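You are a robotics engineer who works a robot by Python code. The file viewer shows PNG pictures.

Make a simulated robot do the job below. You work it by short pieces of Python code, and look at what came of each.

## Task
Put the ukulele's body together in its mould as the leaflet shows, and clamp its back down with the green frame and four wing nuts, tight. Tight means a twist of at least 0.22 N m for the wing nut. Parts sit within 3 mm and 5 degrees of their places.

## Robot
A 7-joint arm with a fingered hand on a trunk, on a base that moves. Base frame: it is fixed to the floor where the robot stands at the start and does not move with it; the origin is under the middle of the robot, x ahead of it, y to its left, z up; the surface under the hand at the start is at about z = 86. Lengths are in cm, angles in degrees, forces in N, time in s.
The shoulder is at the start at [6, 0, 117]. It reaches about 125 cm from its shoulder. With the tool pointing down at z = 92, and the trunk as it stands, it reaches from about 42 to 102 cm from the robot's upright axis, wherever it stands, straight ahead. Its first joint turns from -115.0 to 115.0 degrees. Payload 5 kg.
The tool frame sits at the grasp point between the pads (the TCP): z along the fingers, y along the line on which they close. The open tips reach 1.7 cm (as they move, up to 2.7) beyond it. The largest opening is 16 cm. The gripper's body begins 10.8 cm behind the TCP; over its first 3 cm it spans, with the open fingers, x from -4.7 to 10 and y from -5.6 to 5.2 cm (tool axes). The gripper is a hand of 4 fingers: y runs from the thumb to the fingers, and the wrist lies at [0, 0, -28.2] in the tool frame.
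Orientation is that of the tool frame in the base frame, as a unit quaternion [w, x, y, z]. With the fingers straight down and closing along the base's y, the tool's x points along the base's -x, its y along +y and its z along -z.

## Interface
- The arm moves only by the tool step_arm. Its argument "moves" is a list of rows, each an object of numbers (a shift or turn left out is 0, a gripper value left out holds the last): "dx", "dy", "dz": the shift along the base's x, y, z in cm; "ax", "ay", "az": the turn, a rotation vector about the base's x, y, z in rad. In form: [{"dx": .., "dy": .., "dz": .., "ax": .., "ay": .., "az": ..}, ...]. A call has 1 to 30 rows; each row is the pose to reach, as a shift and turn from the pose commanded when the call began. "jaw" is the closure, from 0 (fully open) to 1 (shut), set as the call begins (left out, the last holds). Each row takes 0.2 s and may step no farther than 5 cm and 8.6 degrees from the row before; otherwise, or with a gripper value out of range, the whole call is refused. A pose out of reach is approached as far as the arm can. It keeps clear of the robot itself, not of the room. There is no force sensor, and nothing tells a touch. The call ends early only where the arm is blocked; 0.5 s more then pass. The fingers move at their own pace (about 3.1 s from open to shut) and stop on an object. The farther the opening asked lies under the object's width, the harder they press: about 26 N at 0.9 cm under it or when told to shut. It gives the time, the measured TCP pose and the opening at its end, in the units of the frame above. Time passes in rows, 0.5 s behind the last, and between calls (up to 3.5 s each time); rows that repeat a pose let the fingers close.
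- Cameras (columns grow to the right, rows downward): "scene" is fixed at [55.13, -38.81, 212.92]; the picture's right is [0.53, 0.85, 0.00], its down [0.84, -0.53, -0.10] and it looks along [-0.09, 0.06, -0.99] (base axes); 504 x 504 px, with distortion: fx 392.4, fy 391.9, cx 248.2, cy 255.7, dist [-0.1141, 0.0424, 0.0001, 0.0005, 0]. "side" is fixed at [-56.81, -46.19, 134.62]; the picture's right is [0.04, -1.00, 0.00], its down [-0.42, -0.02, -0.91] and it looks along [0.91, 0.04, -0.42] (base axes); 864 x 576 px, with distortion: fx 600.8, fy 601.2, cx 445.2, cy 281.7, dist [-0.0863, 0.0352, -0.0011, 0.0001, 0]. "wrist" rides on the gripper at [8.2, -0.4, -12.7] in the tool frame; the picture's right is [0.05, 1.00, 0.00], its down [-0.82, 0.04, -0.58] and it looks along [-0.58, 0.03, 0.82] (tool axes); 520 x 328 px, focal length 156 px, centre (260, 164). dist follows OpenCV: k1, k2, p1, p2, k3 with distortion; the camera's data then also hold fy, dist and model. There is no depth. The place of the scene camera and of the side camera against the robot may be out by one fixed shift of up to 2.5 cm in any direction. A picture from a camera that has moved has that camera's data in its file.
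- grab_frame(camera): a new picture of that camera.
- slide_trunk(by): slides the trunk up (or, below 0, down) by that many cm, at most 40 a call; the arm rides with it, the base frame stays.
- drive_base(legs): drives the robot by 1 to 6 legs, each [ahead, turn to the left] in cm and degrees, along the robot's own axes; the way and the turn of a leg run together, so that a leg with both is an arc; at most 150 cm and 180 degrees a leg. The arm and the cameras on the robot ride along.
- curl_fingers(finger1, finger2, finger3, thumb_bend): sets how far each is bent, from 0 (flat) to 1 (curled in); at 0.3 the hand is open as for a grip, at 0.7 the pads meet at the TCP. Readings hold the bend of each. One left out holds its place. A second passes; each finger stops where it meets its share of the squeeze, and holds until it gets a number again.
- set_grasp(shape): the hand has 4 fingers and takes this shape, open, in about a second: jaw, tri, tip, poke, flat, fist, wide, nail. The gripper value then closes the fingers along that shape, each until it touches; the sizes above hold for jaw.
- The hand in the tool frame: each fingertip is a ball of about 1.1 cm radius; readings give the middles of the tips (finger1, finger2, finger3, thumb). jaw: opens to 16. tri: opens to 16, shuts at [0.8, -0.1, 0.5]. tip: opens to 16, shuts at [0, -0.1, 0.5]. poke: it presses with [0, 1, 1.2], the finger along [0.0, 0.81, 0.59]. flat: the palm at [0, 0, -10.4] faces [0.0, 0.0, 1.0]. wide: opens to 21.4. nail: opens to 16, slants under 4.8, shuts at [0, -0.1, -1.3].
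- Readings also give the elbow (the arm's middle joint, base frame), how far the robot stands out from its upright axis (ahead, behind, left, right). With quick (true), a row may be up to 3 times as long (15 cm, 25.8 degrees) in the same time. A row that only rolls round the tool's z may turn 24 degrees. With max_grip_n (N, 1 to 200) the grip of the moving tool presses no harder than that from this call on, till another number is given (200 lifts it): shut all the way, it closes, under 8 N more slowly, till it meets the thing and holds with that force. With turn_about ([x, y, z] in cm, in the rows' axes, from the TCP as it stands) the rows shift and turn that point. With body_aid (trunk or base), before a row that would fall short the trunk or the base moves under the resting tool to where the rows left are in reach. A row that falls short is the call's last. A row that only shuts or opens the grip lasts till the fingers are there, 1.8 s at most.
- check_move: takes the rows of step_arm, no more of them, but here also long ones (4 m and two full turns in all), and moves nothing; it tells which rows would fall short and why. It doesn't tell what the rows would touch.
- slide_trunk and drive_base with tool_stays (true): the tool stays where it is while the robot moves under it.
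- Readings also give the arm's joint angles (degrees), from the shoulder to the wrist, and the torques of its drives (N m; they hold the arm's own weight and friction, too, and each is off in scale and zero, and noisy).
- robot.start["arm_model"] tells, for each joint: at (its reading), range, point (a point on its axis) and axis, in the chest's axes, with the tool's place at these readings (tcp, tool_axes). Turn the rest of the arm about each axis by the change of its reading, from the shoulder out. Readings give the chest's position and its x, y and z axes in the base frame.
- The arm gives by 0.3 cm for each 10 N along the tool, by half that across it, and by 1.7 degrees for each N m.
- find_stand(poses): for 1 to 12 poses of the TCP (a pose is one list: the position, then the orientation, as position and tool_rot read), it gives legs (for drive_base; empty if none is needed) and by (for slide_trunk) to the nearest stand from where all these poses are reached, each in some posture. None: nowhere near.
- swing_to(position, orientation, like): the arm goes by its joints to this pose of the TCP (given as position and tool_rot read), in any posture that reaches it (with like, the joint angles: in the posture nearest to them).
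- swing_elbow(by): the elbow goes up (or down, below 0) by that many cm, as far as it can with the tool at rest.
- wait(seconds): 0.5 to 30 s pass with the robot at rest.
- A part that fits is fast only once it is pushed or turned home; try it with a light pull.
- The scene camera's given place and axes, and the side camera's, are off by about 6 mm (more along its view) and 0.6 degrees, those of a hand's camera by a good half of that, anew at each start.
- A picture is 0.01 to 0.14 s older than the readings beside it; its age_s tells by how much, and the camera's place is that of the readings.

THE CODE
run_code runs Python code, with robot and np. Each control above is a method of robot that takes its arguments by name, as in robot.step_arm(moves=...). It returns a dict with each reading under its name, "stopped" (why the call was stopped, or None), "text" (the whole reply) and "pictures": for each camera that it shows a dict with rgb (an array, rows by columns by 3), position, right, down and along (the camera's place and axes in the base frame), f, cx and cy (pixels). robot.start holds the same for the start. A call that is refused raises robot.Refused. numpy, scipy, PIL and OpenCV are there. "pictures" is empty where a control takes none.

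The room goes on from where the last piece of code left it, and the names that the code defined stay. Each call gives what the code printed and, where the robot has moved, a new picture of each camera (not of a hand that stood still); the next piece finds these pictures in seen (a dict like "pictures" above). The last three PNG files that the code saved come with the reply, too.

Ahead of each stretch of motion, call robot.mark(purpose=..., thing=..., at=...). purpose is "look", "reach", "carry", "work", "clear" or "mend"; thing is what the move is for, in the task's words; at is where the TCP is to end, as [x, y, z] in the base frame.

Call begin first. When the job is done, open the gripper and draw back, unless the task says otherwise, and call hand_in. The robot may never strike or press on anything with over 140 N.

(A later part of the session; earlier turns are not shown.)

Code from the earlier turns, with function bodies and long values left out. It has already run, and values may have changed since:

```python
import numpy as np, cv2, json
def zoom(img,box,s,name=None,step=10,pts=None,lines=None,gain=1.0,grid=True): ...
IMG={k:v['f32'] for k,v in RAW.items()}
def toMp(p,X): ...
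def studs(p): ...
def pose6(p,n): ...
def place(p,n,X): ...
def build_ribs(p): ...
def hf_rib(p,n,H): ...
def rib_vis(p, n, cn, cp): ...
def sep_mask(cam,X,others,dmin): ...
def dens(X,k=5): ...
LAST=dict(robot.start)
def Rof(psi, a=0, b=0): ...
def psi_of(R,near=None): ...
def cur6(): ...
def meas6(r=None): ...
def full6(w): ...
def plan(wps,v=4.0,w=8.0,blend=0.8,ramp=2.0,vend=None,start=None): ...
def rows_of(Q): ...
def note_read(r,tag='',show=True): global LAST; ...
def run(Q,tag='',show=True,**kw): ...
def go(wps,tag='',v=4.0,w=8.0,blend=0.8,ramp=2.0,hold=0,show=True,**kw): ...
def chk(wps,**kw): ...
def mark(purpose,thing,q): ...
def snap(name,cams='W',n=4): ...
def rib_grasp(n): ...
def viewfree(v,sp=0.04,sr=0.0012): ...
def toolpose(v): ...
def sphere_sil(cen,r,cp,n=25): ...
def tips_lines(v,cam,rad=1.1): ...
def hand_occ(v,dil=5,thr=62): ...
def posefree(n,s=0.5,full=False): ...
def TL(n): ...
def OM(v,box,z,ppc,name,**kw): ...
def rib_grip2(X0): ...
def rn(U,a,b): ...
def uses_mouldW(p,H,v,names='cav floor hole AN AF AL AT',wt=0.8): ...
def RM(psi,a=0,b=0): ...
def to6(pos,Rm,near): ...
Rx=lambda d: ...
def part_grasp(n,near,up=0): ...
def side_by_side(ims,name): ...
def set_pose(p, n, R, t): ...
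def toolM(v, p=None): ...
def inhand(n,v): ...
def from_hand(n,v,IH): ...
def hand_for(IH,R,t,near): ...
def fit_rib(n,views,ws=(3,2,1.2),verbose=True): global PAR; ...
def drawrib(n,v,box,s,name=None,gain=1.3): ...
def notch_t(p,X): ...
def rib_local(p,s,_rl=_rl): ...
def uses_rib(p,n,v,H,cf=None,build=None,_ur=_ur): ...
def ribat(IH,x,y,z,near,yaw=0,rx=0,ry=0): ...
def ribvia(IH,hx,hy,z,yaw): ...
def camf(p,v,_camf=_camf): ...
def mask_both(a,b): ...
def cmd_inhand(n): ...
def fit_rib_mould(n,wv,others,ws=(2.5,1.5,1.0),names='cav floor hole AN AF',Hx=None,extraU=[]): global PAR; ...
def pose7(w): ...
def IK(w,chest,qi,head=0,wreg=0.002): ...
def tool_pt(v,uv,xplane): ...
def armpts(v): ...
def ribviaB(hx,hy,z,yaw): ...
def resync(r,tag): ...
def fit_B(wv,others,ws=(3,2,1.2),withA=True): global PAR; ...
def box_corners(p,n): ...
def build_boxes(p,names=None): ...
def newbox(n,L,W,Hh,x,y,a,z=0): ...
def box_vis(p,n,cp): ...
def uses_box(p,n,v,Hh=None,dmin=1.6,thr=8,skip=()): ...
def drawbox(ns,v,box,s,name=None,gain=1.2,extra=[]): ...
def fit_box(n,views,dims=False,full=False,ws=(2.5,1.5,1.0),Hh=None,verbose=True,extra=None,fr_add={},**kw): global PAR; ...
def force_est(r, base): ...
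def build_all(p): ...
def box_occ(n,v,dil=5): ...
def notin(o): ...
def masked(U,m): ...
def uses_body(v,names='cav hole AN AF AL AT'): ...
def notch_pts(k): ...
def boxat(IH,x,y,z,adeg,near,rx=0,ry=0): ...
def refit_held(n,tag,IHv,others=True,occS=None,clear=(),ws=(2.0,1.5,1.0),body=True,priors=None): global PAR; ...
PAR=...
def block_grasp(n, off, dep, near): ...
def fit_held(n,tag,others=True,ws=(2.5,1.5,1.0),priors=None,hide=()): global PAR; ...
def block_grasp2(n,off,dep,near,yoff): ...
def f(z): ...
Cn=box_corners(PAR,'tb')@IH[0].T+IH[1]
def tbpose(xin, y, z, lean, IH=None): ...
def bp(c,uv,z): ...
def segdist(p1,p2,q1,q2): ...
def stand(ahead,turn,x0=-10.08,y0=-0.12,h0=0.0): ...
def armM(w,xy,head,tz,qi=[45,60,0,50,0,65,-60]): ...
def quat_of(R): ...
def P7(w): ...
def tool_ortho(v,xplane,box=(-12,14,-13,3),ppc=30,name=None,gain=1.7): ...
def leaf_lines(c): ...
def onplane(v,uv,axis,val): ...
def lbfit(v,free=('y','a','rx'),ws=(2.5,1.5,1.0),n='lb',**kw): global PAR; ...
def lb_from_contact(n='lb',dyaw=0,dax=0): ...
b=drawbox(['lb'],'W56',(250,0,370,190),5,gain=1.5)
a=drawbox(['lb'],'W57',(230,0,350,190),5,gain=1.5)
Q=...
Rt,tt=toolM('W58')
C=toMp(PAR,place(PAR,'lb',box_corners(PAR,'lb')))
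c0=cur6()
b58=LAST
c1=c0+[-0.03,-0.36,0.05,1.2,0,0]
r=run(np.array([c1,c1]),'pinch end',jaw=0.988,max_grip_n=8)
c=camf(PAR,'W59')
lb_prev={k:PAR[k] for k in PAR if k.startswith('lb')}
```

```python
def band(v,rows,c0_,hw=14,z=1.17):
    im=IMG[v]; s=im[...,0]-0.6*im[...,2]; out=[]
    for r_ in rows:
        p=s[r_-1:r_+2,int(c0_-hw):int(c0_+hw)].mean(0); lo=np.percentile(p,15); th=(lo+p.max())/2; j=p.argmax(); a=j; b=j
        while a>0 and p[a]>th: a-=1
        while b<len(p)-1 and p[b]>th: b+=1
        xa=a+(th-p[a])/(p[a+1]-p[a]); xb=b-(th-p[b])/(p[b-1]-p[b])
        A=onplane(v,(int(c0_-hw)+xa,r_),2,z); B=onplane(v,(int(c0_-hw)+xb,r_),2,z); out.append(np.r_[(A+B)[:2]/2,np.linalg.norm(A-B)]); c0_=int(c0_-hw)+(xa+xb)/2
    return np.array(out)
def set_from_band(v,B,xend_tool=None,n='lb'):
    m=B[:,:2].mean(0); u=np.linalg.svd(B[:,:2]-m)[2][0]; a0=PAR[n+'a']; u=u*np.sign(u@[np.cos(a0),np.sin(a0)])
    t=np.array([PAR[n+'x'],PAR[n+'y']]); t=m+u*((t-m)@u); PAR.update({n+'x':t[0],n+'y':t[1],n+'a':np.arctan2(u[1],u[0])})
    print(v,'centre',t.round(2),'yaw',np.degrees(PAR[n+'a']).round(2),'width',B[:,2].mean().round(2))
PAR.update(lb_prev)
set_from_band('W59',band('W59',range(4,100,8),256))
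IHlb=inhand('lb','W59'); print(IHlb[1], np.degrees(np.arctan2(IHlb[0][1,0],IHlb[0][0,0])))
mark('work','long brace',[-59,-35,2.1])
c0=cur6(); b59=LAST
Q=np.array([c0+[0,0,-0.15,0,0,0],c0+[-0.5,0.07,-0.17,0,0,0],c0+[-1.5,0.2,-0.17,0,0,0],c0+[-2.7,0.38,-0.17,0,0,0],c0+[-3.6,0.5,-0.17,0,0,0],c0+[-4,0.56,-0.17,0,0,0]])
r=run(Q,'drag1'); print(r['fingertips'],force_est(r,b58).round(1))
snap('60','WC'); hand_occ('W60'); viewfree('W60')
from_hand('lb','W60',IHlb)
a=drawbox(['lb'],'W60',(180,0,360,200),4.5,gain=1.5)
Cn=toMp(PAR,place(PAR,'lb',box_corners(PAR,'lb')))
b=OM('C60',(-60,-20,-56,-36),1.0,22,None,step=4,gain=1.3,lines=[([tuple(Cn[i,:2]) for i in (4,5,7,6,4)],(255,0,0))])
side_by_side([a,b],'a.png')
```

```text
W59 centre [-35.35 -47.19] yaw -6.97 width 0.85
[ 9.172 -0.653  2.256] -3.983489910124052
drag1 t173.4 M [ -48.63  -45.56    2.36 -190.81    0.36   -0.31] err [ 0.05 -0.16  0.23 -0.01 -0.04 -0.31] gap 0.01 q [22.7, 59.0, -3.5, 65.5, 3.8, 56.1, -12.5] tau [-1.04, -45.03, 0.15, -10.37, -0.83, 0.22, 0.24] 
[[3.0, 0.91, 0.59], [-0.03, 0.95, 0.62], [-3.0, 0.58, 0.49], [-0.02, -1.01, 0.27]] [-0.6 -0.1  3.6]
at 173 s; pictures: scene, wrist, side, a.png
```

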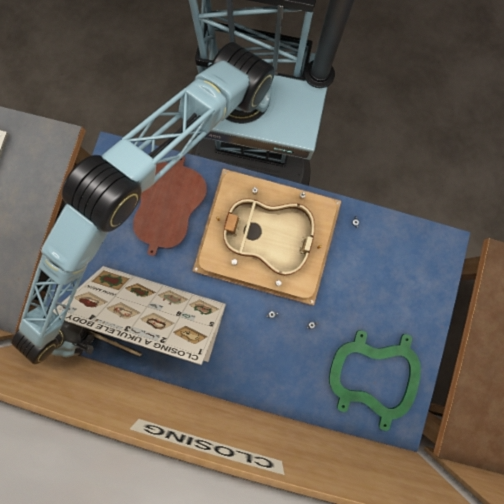

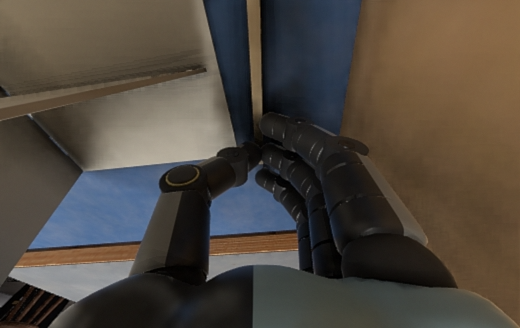

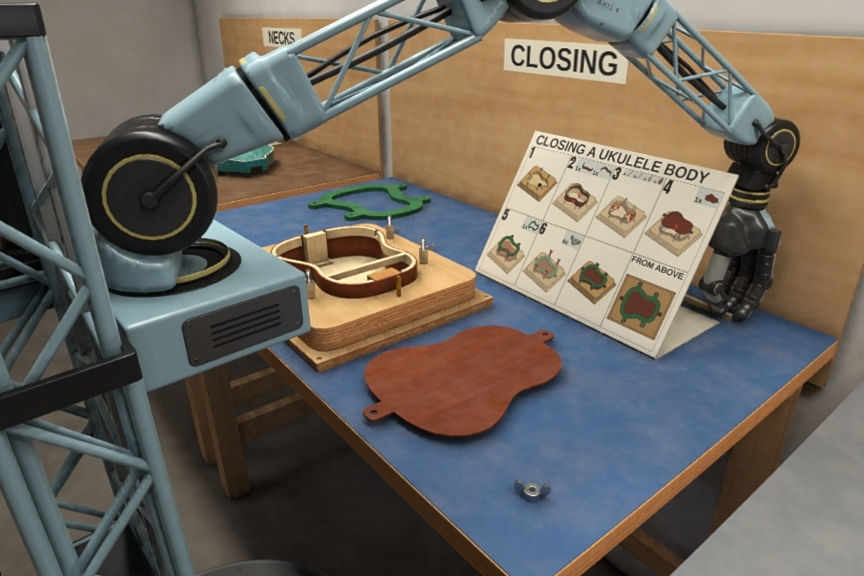

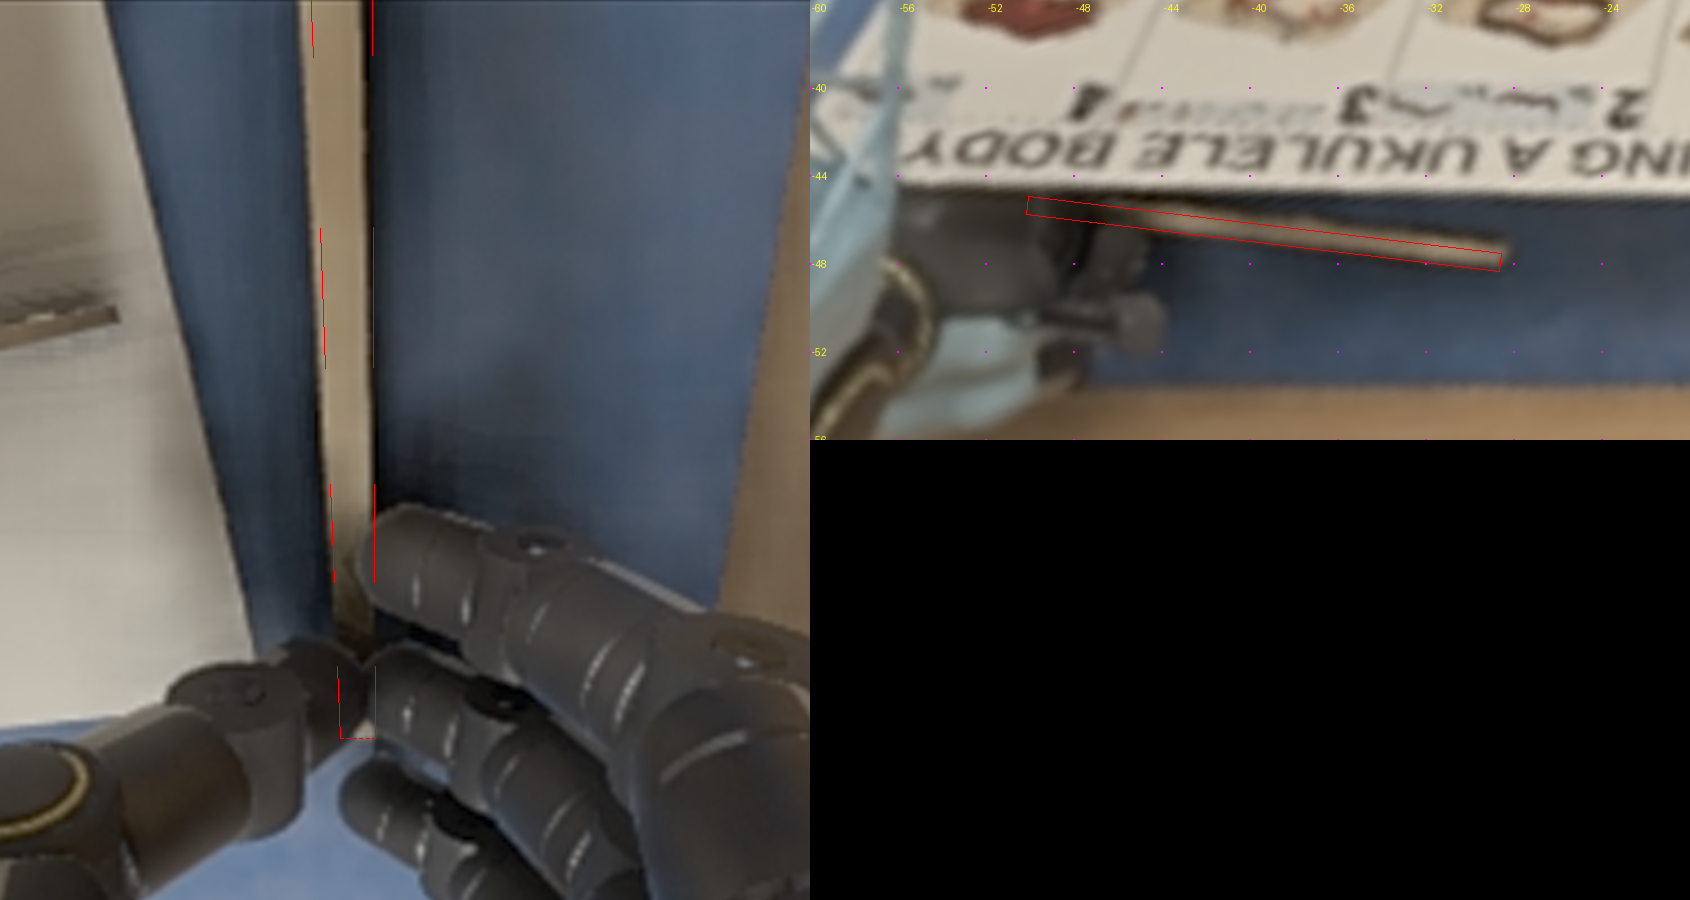

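```python
c0=cur6(); z=c0[2]
wps=[[-55,-44.4,z,-193.3,0.4,0],[-60,-41.2,z+0.05,-205,0.3,0],[-62.3,-36.5,z+0.1,-219.5,0.2,0],[-62.7,-33,z+0.1,-231,0,0]]
Q=chk(wps,v=1.5,w=4,blend=1.0); print(Q.round(1))
k=8
r=run(Q[:k],'drag2'); print(r['fingertips'],force_est(r,b58).round(1))
snap('61','W'); hand_occ('W61'); viewfree('W61')
from_hand('lb','W61',IHlb)
a=drawbox(['lb'],'W61',(130,0,400,220),4,'a.png',gain=1.3)
Qrest=Q[k:]
```

```text
17 rows: every row is in reach
[[ -49.   -45.3    2.1 -190.9    0.4    0. ]
 [ -50.1  -45.2    2.1 -191.4    0.4    0. ]
 [ -51.6  -44.9    2.1 -191.9    0.4    0. ]
 [ -53.   -44.7    2.1 -192.6    0.4    0. ]
 [ -54.4  -44.3    2.1 -193.7    0.4    0. ]
 [ -55.7  -43.8    2.1 -195.5    0.4    0. ]
 [ -57.   -43.1    2.2 -198.1    0.4    0. ]
 [ -58.2  -42.3    2.2 -201.     0.3    0. ]
 [ -59.4  -41.4    2.2 -204.1    0.3    0. ]
 [ -60.3  -40.3    2.2 -207.7    0.3    0. ]
 [ -61.   -39.1    2.2 -211.6    0.3    0. ]
 [ -61.6  -37.8    2.2 -215.5    0.2    0. ]
 [ -62.1  -36.6    2.2 -219.4    0.2    0. ]
 [ -62.4  -35.4    2.2 -223.2    0.1    0. ]
 [ -62.6  -34.2    2.2 -227.1    0.1    0. ]
 [ -62.7  -33.3    2.2 -230.     0.     0. ]
 [ -62.7  -33.     2.2 -231.     0.     0. ]]
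drag2 t175.5 M [ -58.15  -42.52    2.39 -200.71    0.61   -0.1 ] err [ 0.08 -0.22  0.23  0.25  0.27 -0.1 ] gap 0.01 q [28.2, 60.6, -5.6, 62.3, 5.6, 57.9, -9.9] tau [0.11, -45.48, -1.17, -10.21, -0.74, 0.25, 0.07] 
[[3.11, 0.79, 0.54], [-0.03, 0.95, 0.62], [-3.0, 0.58, 0.49], [-0.02, -1.01, 0.27]] [0.3 0.9 3.1]
at 175 s; pictures: scene, wrist, side, a.png
```

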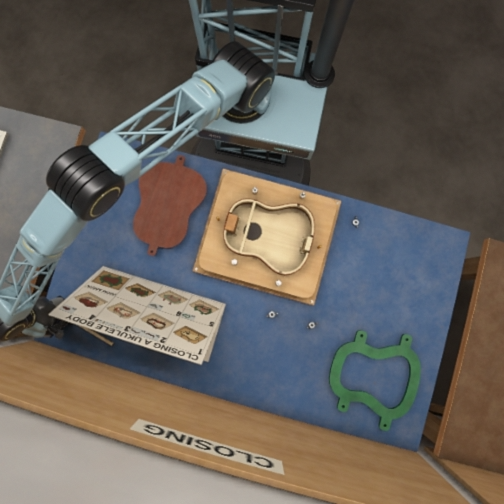

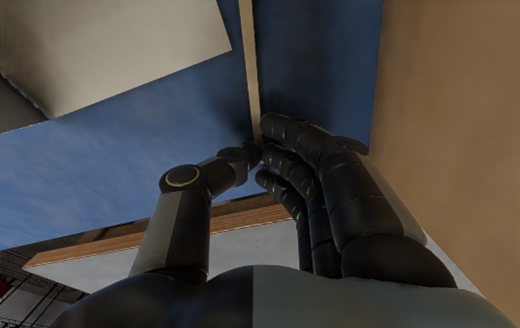

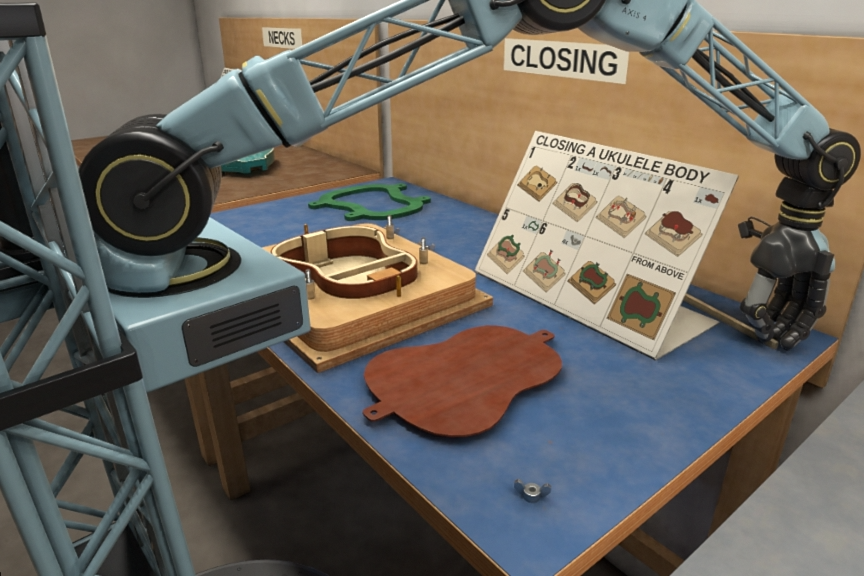

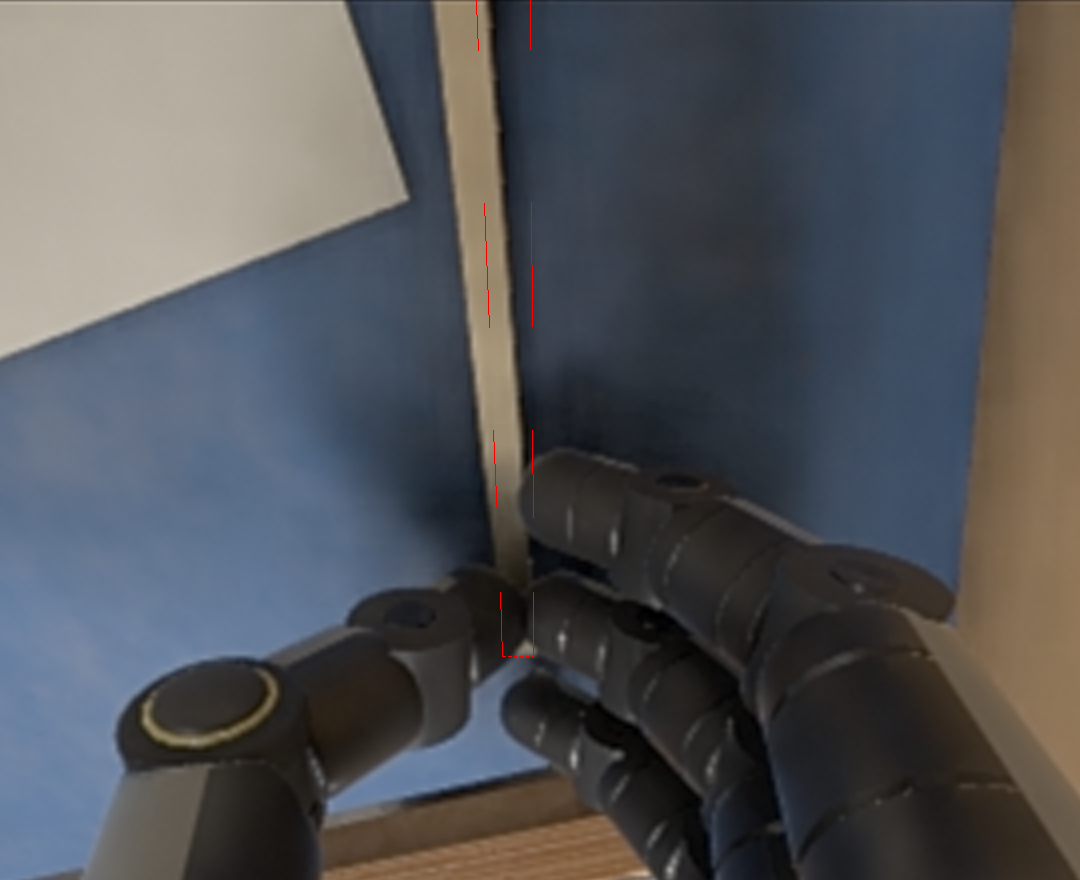

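```python
set_from_band('W61',band('W61',range(4,100,8),246))
c0=cur6(); z=c0[2]
wps=[[-61.3,-40.6,z+0.03,-211,0.3,0],[-62.8,-36.5,z+0.08,-226,0.2,0],[-63,-29.5,z+0.08,-243,0,0]]
Q=plan(wps,v=1.4,w=4.5,blend=0.9); print(Q.round(1))
k=7
r=run(Q[:k],'drag3'); print(r['fingertips'],force_est(r,b58).round(1))
snap('62','W'); hand_occ('W62'); viewfree('W62')
from_hand('lb','W62',IHlb)
a=drawbox(['lb'],'W62',(130,0,400,220),4,'a.png',gain=1.3)
Qrest=Q[k:]
```

```text
W61 centre [-49.02 -44.61] yaw -13.32 width 0.83
[[ -58.5  -42.1    2.2 -201.9    0.3    0. ]
 [ -59.4  -41.6    2.2 -204.9    0.3    0. ]
 [ -60.5  -40.9    2.2 -208.9    0.3    0. ]
 [ -61.4  -39.9    2.2 -213.3    0.3    0. ]
 [ -61.9  -38.8    2.2 -217.6    0.3    0. ]
 [ -62.4  -37.6    2.2 -222.     0.2    0. ]
 [ -62.7  -36.3    2.2 -226.2    0.2    0. ]
 [ -62.8  -34.9    2.2 -229.8    0.2    0. ]
 [ -62.9  -33.6    2.2 -233.1    0.1    0. ]
 [ -62.9  -32.2    2.2 -236.4    0.1    0. ]
 [ -63.   -30.9    2.2 -239.7    0.     0. ]
 [ -63.   -29.8    2.2 -242.2    0.     0. ]
 [ -63.   -29.5    2.2 -243.     0.     0. ]]
drag3 t177.2 M [ -62.67  -36.38    2.38 -225.91    0.01   -0.32] err [ 0.01 -0.13  0.14  0.25 -0.18 -0.32] gap 0.01 q [30.0, 57.0, -10.6, 70.4, 11.2, 53.7, 6.7] tau [-0.85, -44.08, -1.77, -11.6, -0.89, 0.42, 0.37] 
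[[3.11, 0.79, 0.54], [-0.03, 0.95, 0.62], [-3.0, 0.58, 0.49], [-0.02, -1.01, 0.27]] [0.2 0.8 3.2]
at 177 s; pictures: scene, wrist, side, a.png
```

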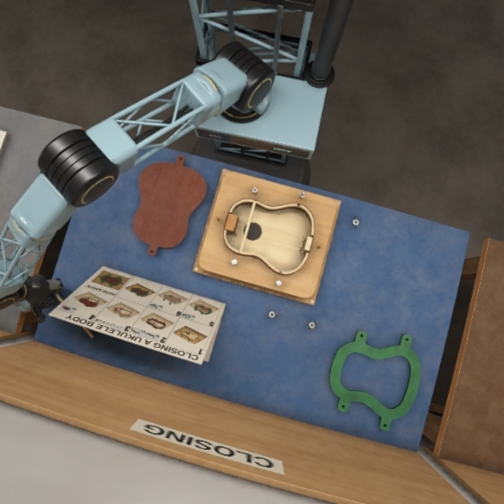

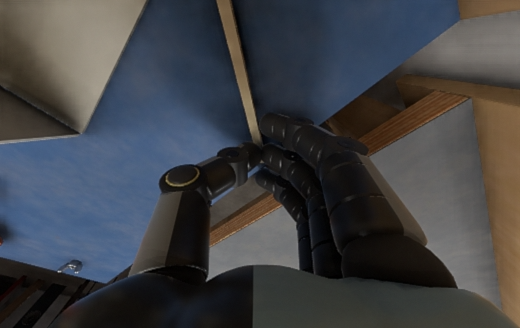

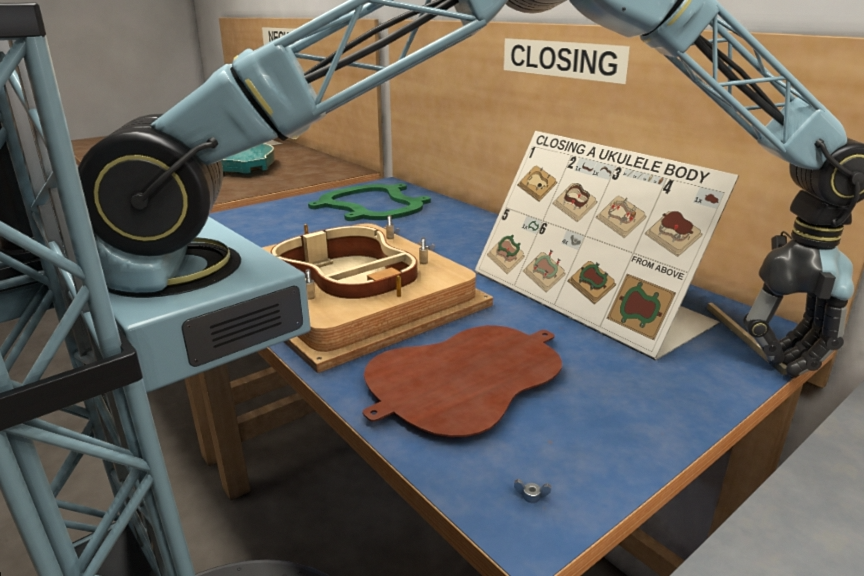

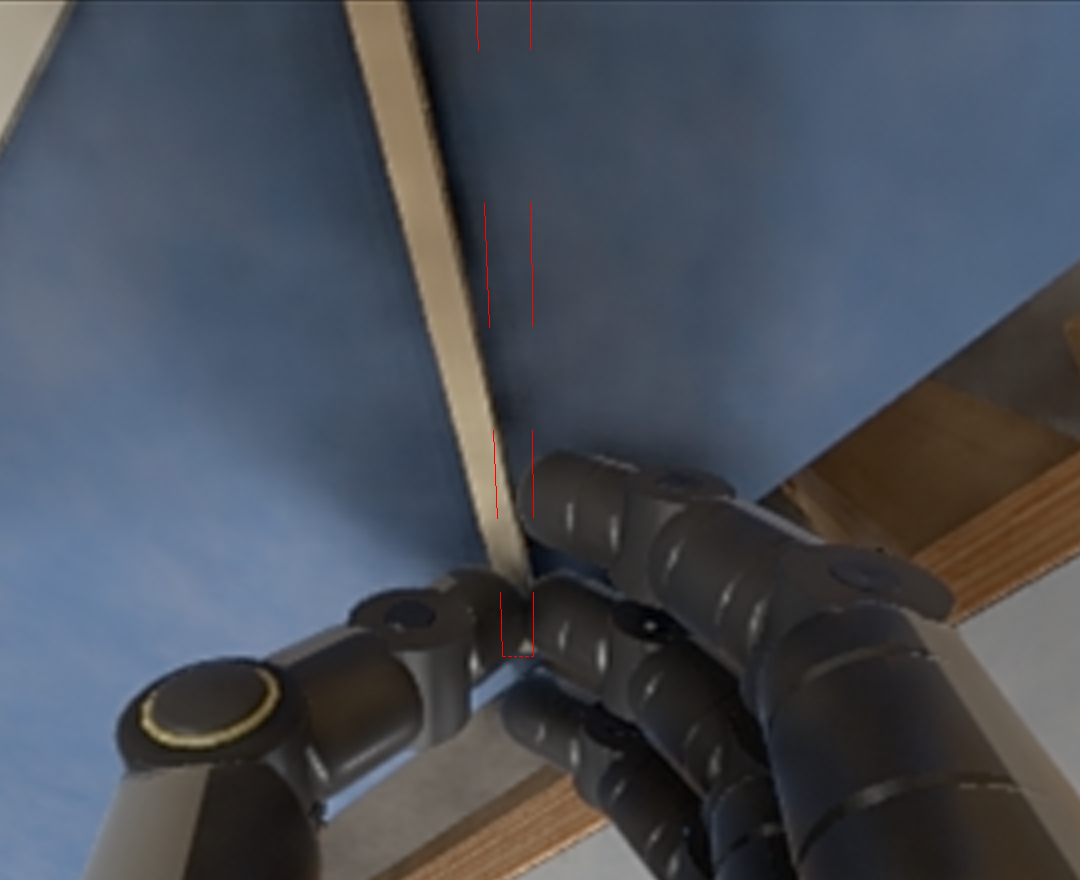

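```python
PAR['lba']+=np.radians(10); 
B=band('W62',range(4,100,8),225); set_from_band('W62',B)
r=run(Qrest,'drag4'); print(r['fingertips'],force_est(r,b58).round(1))
snap('63','WSC'); hand_occ('W63'); viewfree('W63')
from_hand('lb','W63',IHlb)
zoom(IMG['W63'],(130,0,400,220),4,'a.png',gain=1.3,step=20)
zoom(IMG['S63'],(660,270,840,420),6,'b.png',gain=1.3,grid=False)
```

```text
W62 centre [-54.74 -41.18] yaw -31.5 width 0.89
drag4 t178.8 M [ -63.01  -29.61    2.5  -243.12   -0.39    0.13] err [-0.01 -0.11  0.26 -0.12 -0.39  0.13] gap 0.01 q [29.7, 51.5, -14.2, 82.9, 15.4, 47.1, 17.2] tau [-0.64, -41.97, -3.35, -9.49, -0.87, 0.6, 0.23] 
[[3.11, 0.79, 0.54], [-0.03, 0.95, 0.62], [-3.0, 0.58, 0.49], [-0.02, -1.01, 0.27]] [1.9 1.1 5.9]
at 179 s; pictures: scene, wrist, side, a.png, b.png
```

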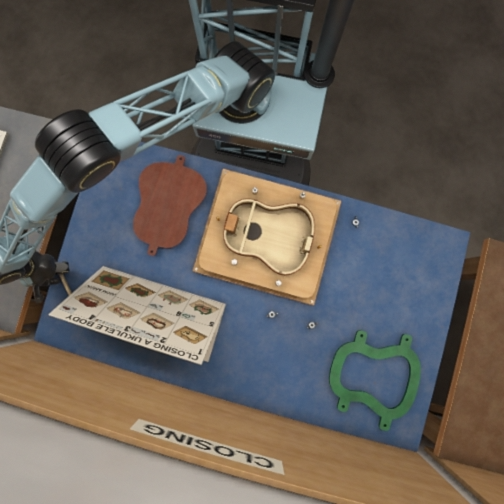

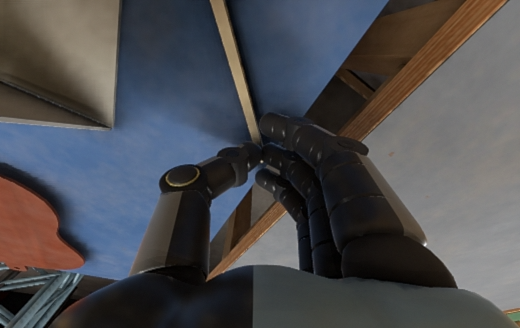

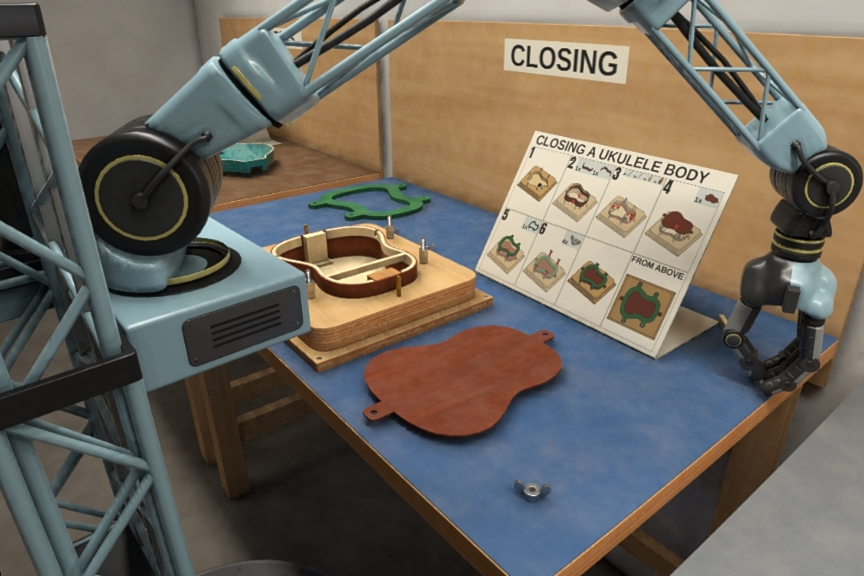

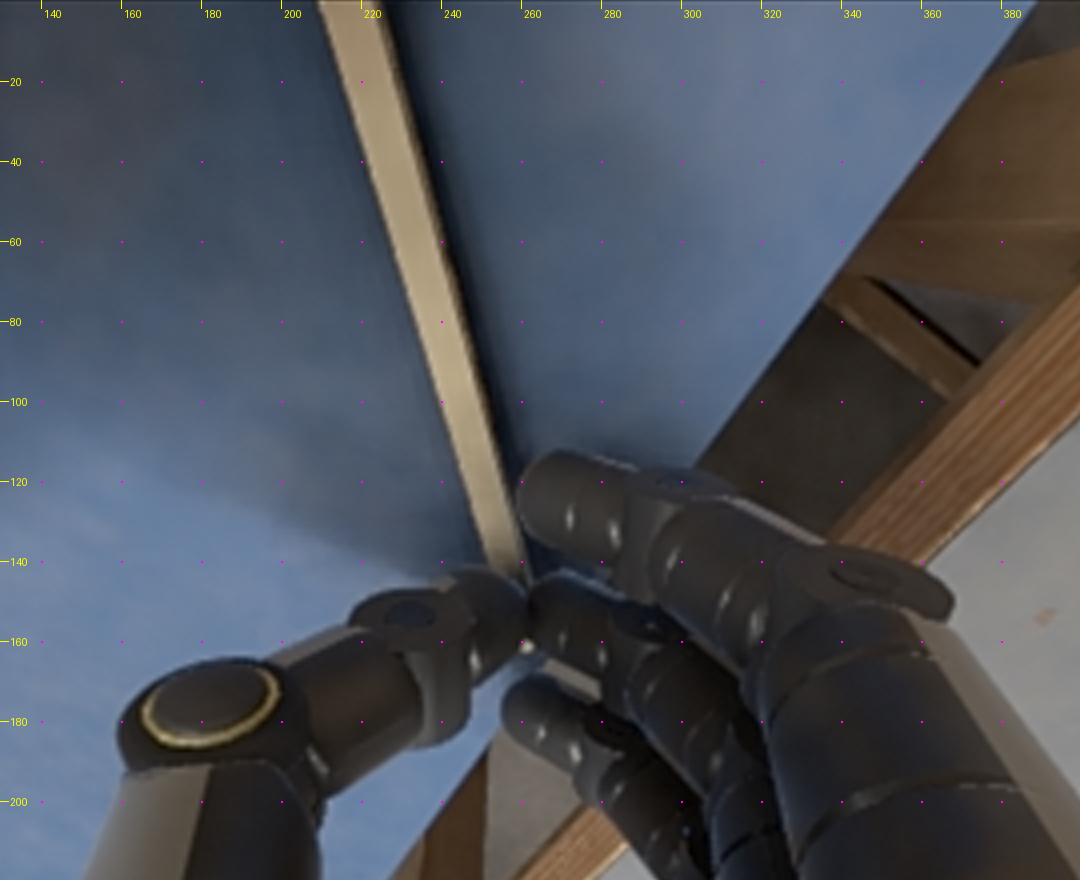

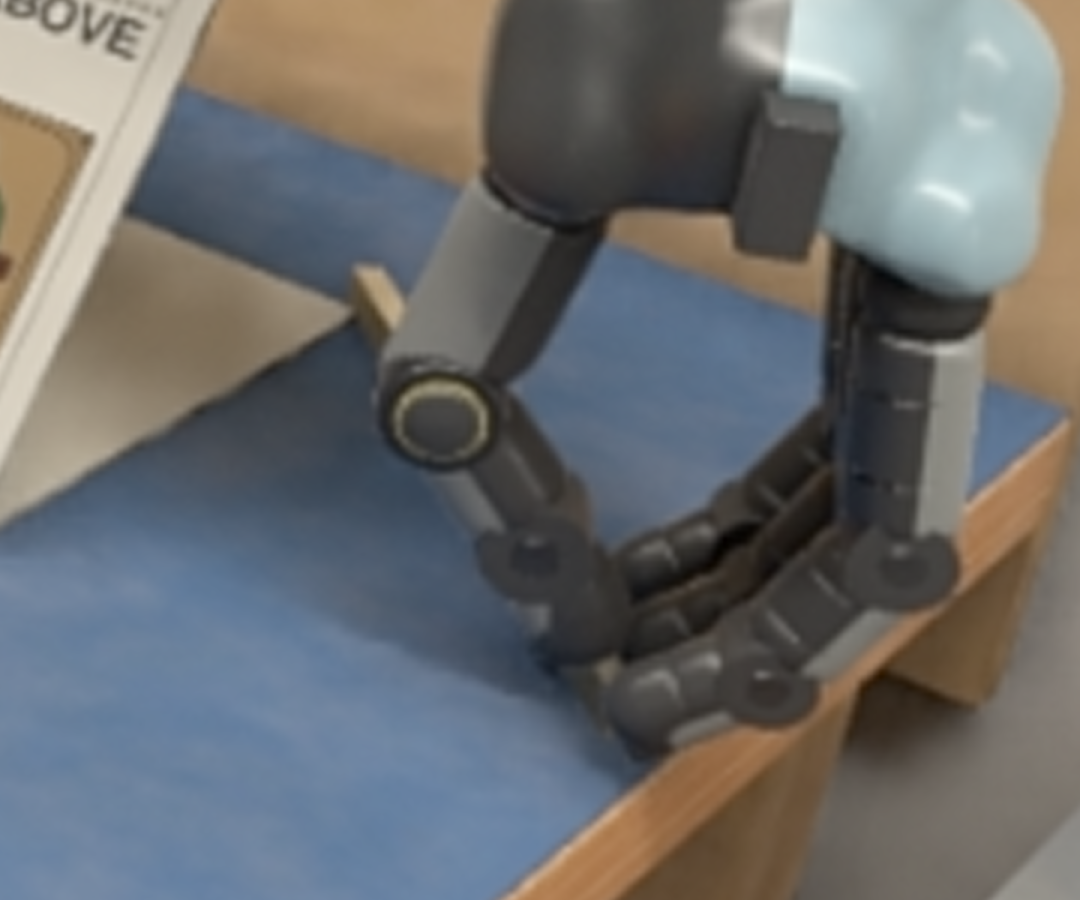

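```python
PAR['lba']+=np.radians(12)
B=band('W63',range(4,100,8),219); set_from_band('W63',B)
Rt,tt=toolM('W63'); u=np.array([np.cos(PAR['lba']),np.sin(PAR['lba'])])
m_=np.array([PAR['lbx'],PAR['lby']]); m_=m_+u*(9.25-(m_-tt[:2])@u); PAR.update(lbx=m_[0],lby=m_[1],lbz=0,lbrx=0,lbry=0); print(m_)
c0=cur6()
mark('clear','long brace',c0+[0,0,3,0,0,0])
r=run(np.array([c0+[0,0,0.3,0,0,0],c0+[0,0,1.2,1,0,0],c0+[0.3,-0.5,2.4,3,0,0],c0+[0.5,-0.8,2.9,4,0,0]]),'let go',jaw=0.8,max_grip_n=12)
psi=np.degrees(PAR['lba'])-180
mark('reach','long brace',[m_[0],m_[1],0.2])
r=robot.set_grasp(shape='nail'); note_read(r,'nail'); print(r['fingertips'])
Q=plan([[-61,-32.5,4.8,-236,0,0],[m_[0],m_[1],3.2,psi,0,0],[m_[0],m_[1],2.0,psi,0,0]],v=0.8,w=3,blend=1.5); Q=np.vstack([Q,Q[-1:]]); print(len(Q))
r=run(Q,'over middle',jaw=0.86); print(r['fingertips'])
snap('64','WS'); hand_occ('W64'); viewfree('W64')
c=camf(PAR,'W64')
drawbox(['lb'],'W64',(150,0,370,270),4,'a.png',gain=1.3,extra=[(l,(0,255,0)) for l in tips_lines('W64',c,0.95)])
```

```text
W63 centre [-56.74 -36.03] yaw -46.34 width 0.9
[-56.547 -36.229]
let go t180.2 M [ -62.54  -30.31    5.19 -238.8     0.16   -0.01] err [-0.04 -0.01  0.05  0.2   0.16 -0.01] gap 3.21 q [29.4, 50.1, -13.8, 81.6, 13.7, 50.0, 14.7] tau [-0.4, -43.65, -1.98, -10.59, -0.69, 0.26, 0.23] 
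nail t181.1 M [ -62.55  -30.3     5.18 -238.8     0.16   -0.01] err [-0.05  0.    0.04  0.2   0.16 -0.01] gap 15.99 q [29.5, 50.1, -13.8, 81.6, 13.6, 50.0, 14.7] tau [-2.09, -43.96, -3.05, -11.27, -0.6, 0.29, 0.33] 
[[3.0, 12.02, -1.12], [0.01, 8.81, 0.66], [-2.97, 12.2, -1.21], [0.09, -8.82, 0.6]]
15
over middle t184.6 M [ -56.59  -36.25    1.82 -226.37    0.16   -0.16] err [-0.04 -0.02 -0.18 -0.03  0.16 -0.16] gap 2.31 q [25.8, 54.0, -10.6, 77.6, 11.3, 49.6, 10.3] tau [0.35, -46.21, -1.4, -11.51, -0.77, 0.33, 0.16] 
[[2.97, 12.51, -1.41], [-0.03, 2.05, -1.22], [-2.98, 11.79, -0.88], [0.02, -2.51, -1.4]]
at 185 s; pictures: scene, wrist, side, a.png
```

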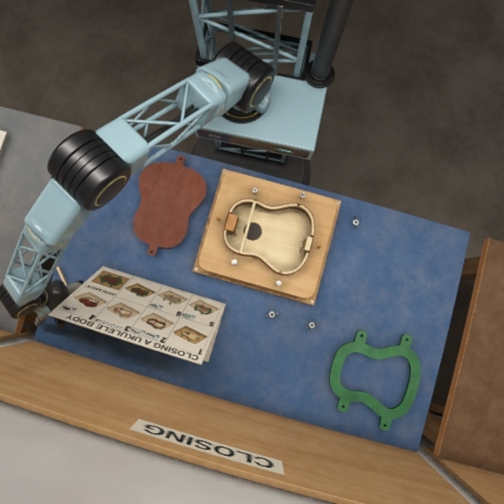

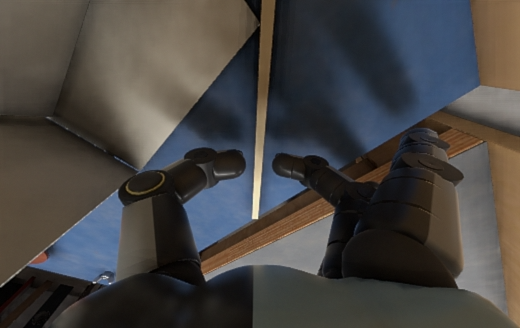

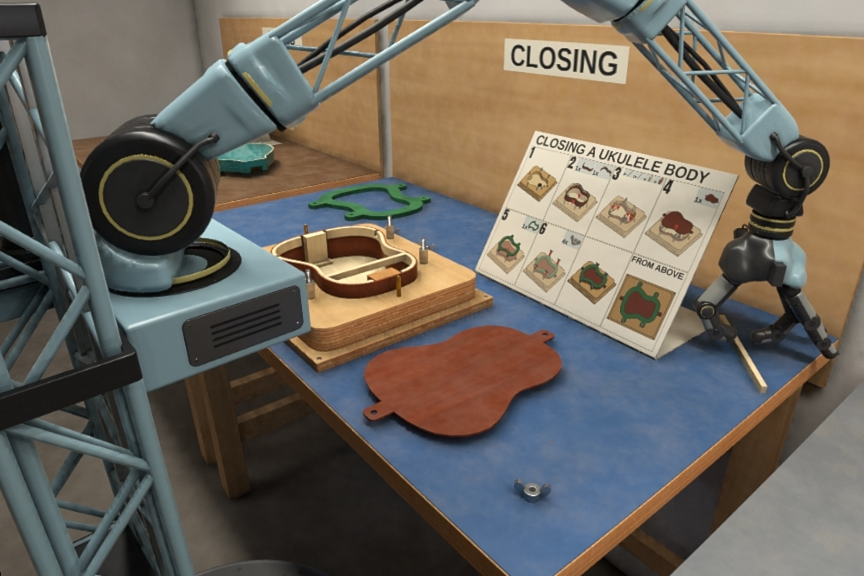

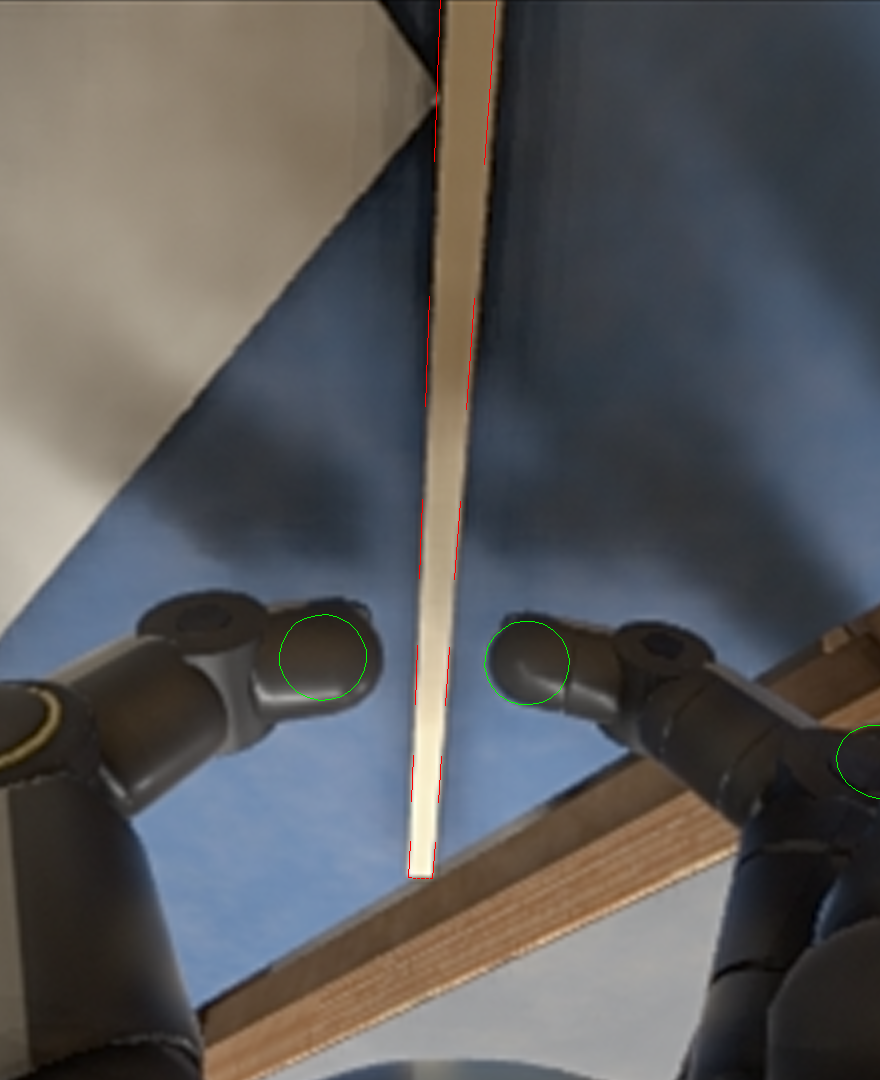

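```python
B=band('W64',list(range(40,140,8))+list(range(150,212,8)),267); set_from_band('W64',B)
Rt,tt=toolM('W64'); C=toMp(PAR,place(PAR,'lb',box_corners(PAR,'lb'))); Ct=(C-tt)@Rt; print(tt,Ct[4:].round(2))
dy=Ct[4:,1].mean()-0.03; dpsi=np.degrees(np.arctan2(Ct[5,1]-Ct[4,1],Ct[5,0]-Ct[4,0])); print(dy,dpsi)
c0=cur6(); b64=LAST
d=Rt[:,1]*dy; g=c0+[d[0],d[1],-1.75,-dpsi,0,0]
r=run(np.array([g+[0,0,1.3,0,0,0],g+[0,0,0.7,0,0,0],g+[0,0,0.25,0,0,0],g,g]),'nails down'); print(force_est(r,b64).round(1),r['fingertips'])
snap('65','WS'); hand_occ('W65'); viewfree('W65')
c=camf(PAR,'W65'); print(toolM('W65')[1])
a=drawbox(['lb'],'W65',(200,90,320,240),6,gain=1.3,extra=[(l,(0,255,0)) for l in tips_lines('W65',c,0.95)])
b=zoom(IMG['S65'],(690,300,790,390),9,gain=1.4,grid=False)
side_by_side([a,b],'a.png')
```

```text
W64 centre [-56.56 -36.24] yaw -46.69 width 0.85
[-56.518 -36.358   1.911] [[-10.96   0.33   0.75]
 [ 10.73   0.42   0.77]
 [-10.96  -0.51   0.75]
 [ 10.73  -0.42   0.78]]
-0.07440386810375929 0.23434172357521577
nails down t185.7 M [ -56.59  -36.18    0.21 -226.48    0.16   -0.16] err [-0.1  -0.   -0.04  0.09  0.16 -0.16] gap 2.26 q [25.9, 55.1, -10.4, 77.7, 11.5, 48.4, 10.2] tau [-1.11, -46.25, -1.08, -10.99, -0.7, 0.2, 0.11] 
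[-0.8 -0.7  0.6] [[2.97, 12.51, -1.41], [0.05, 2.18, -1.22], [-3.0, 12.11, -1.13], [0.04, -2.49, -1.43]]
[-56.436 -36.232   0.258]
at 186 s; pictures: scene, wrist, side, a.png
```

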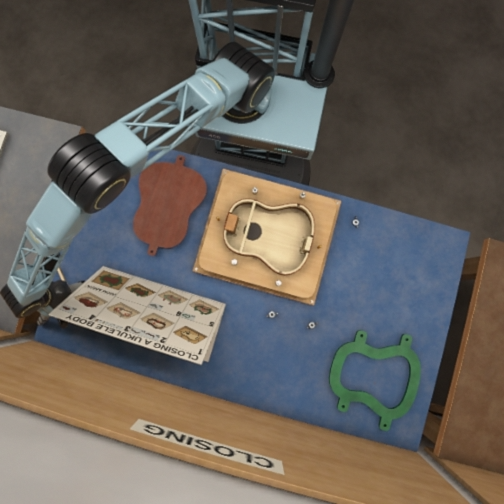

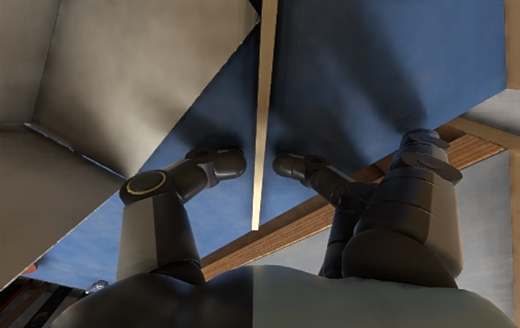

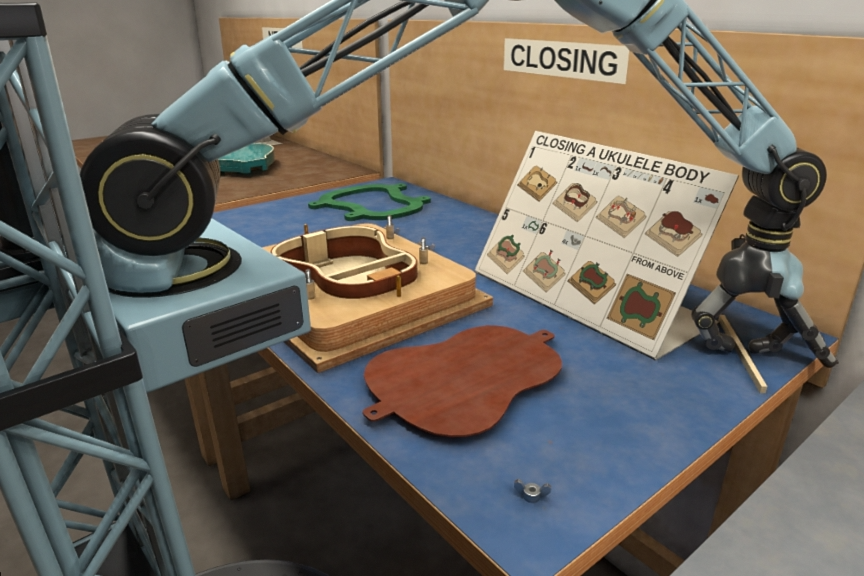

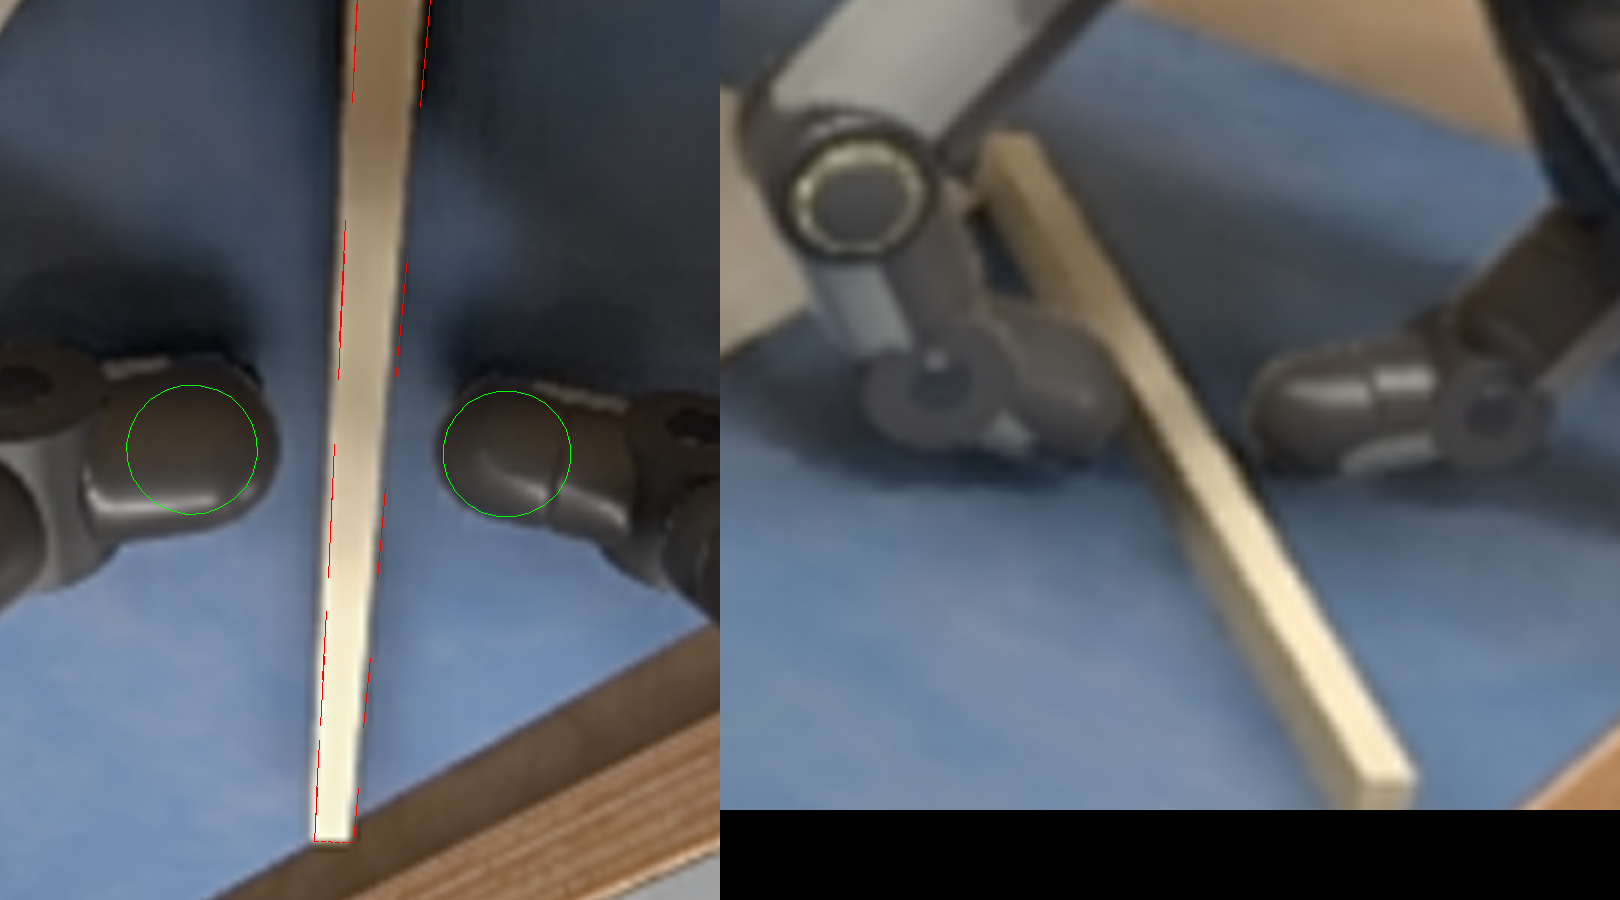

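```python
c0=cur6(); g=c0+[0,0,-0.22,0,0,0]
r=run(np.array([g]),'touch'); print(force_est(r,b64).round(1))
r=run(np.array([g,g,g,g]),'shut',jaw=1.0,max_grip_n=5); print(r['fingertips'])
snap('66','W')
mark('carry','long brace',[6.6,0,7.0])
r=run(np.array([g+[0,0,0.6,0,0,0],g+[-0.1,-0.1,1.4,0,0,0],g+[-0.3,-0.2,2.2,0,0,0],g+[-0.5,-0.3,2.7,0,0,0]]),'lift'); print(r['fingertips'])
snap('67','WS'); hand_occ('W67'); viewfree('W67')
IH0=inhand('lb','W65'); from_hand('lb','W67',IH0)
a=drawbox(['lb'],'W67',(200,0,320,260),3.5,gain=1.3)
b=drawbox(['lb'],'S67',(690,280,800,400),7.5,gain=1.4)
side_by_side([a,b],'a.png')
```

```text
touch t186.2 M [ -56.6   -36.24   -0.   -226.48    0.16   -0.16] err [-0.1  -0.07 -0.03  0.09  0.16 -0.16] gap 2.26 q [25.9, 55.3, -10.4, 77.6, 11.5, 48.3, 10.2] tau [-1.64, -46.49, -1.7, -11.53, -0.63, 0.23, 0.15] 
[-0.9 -0.8 -0.1]
shut t188.5 M [ -56.55  -36.22    0.17 -226.6    -0.32   -0.01] err [-0.06 -0.04  0.14 -0.02 -0.32 -0.01] gap 0.37 q [25.9, 55.1, -10.4, 78.1, 11.5, 47.6, 10.1] tau [-1.2, -42.92, -1.0, -8.83, -0.71, 0.71, 0.09] 
[[3.03, 11.5, -0.62], [0.02, 1.12, -1.18], [-3.01, 11.02, -0.25], [0.04, -1.62, -1.35]]
lift t189.7 M [ -56.9   -36.56    2.75 -226.48    0.16   -0.16] err [ 0.09 -0.08  0.02  0.09  0.16 -0.16] gap 0.37 q [26.0, 53.8, -10.6, 76.8, 11.1, 50.6, 10.3] tau [-0.22, -45.99, -2.31, -11.06, -0.71, 0.38, 0.09] 
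[[2.95, 11.23, -0.48], [0.02, 1.12, -1.18], [-3.02, 10.08, 0.21], [0.04, -1.62, -1.35]]
at 190 s; pictures: scene, wrist, side, a.png
```

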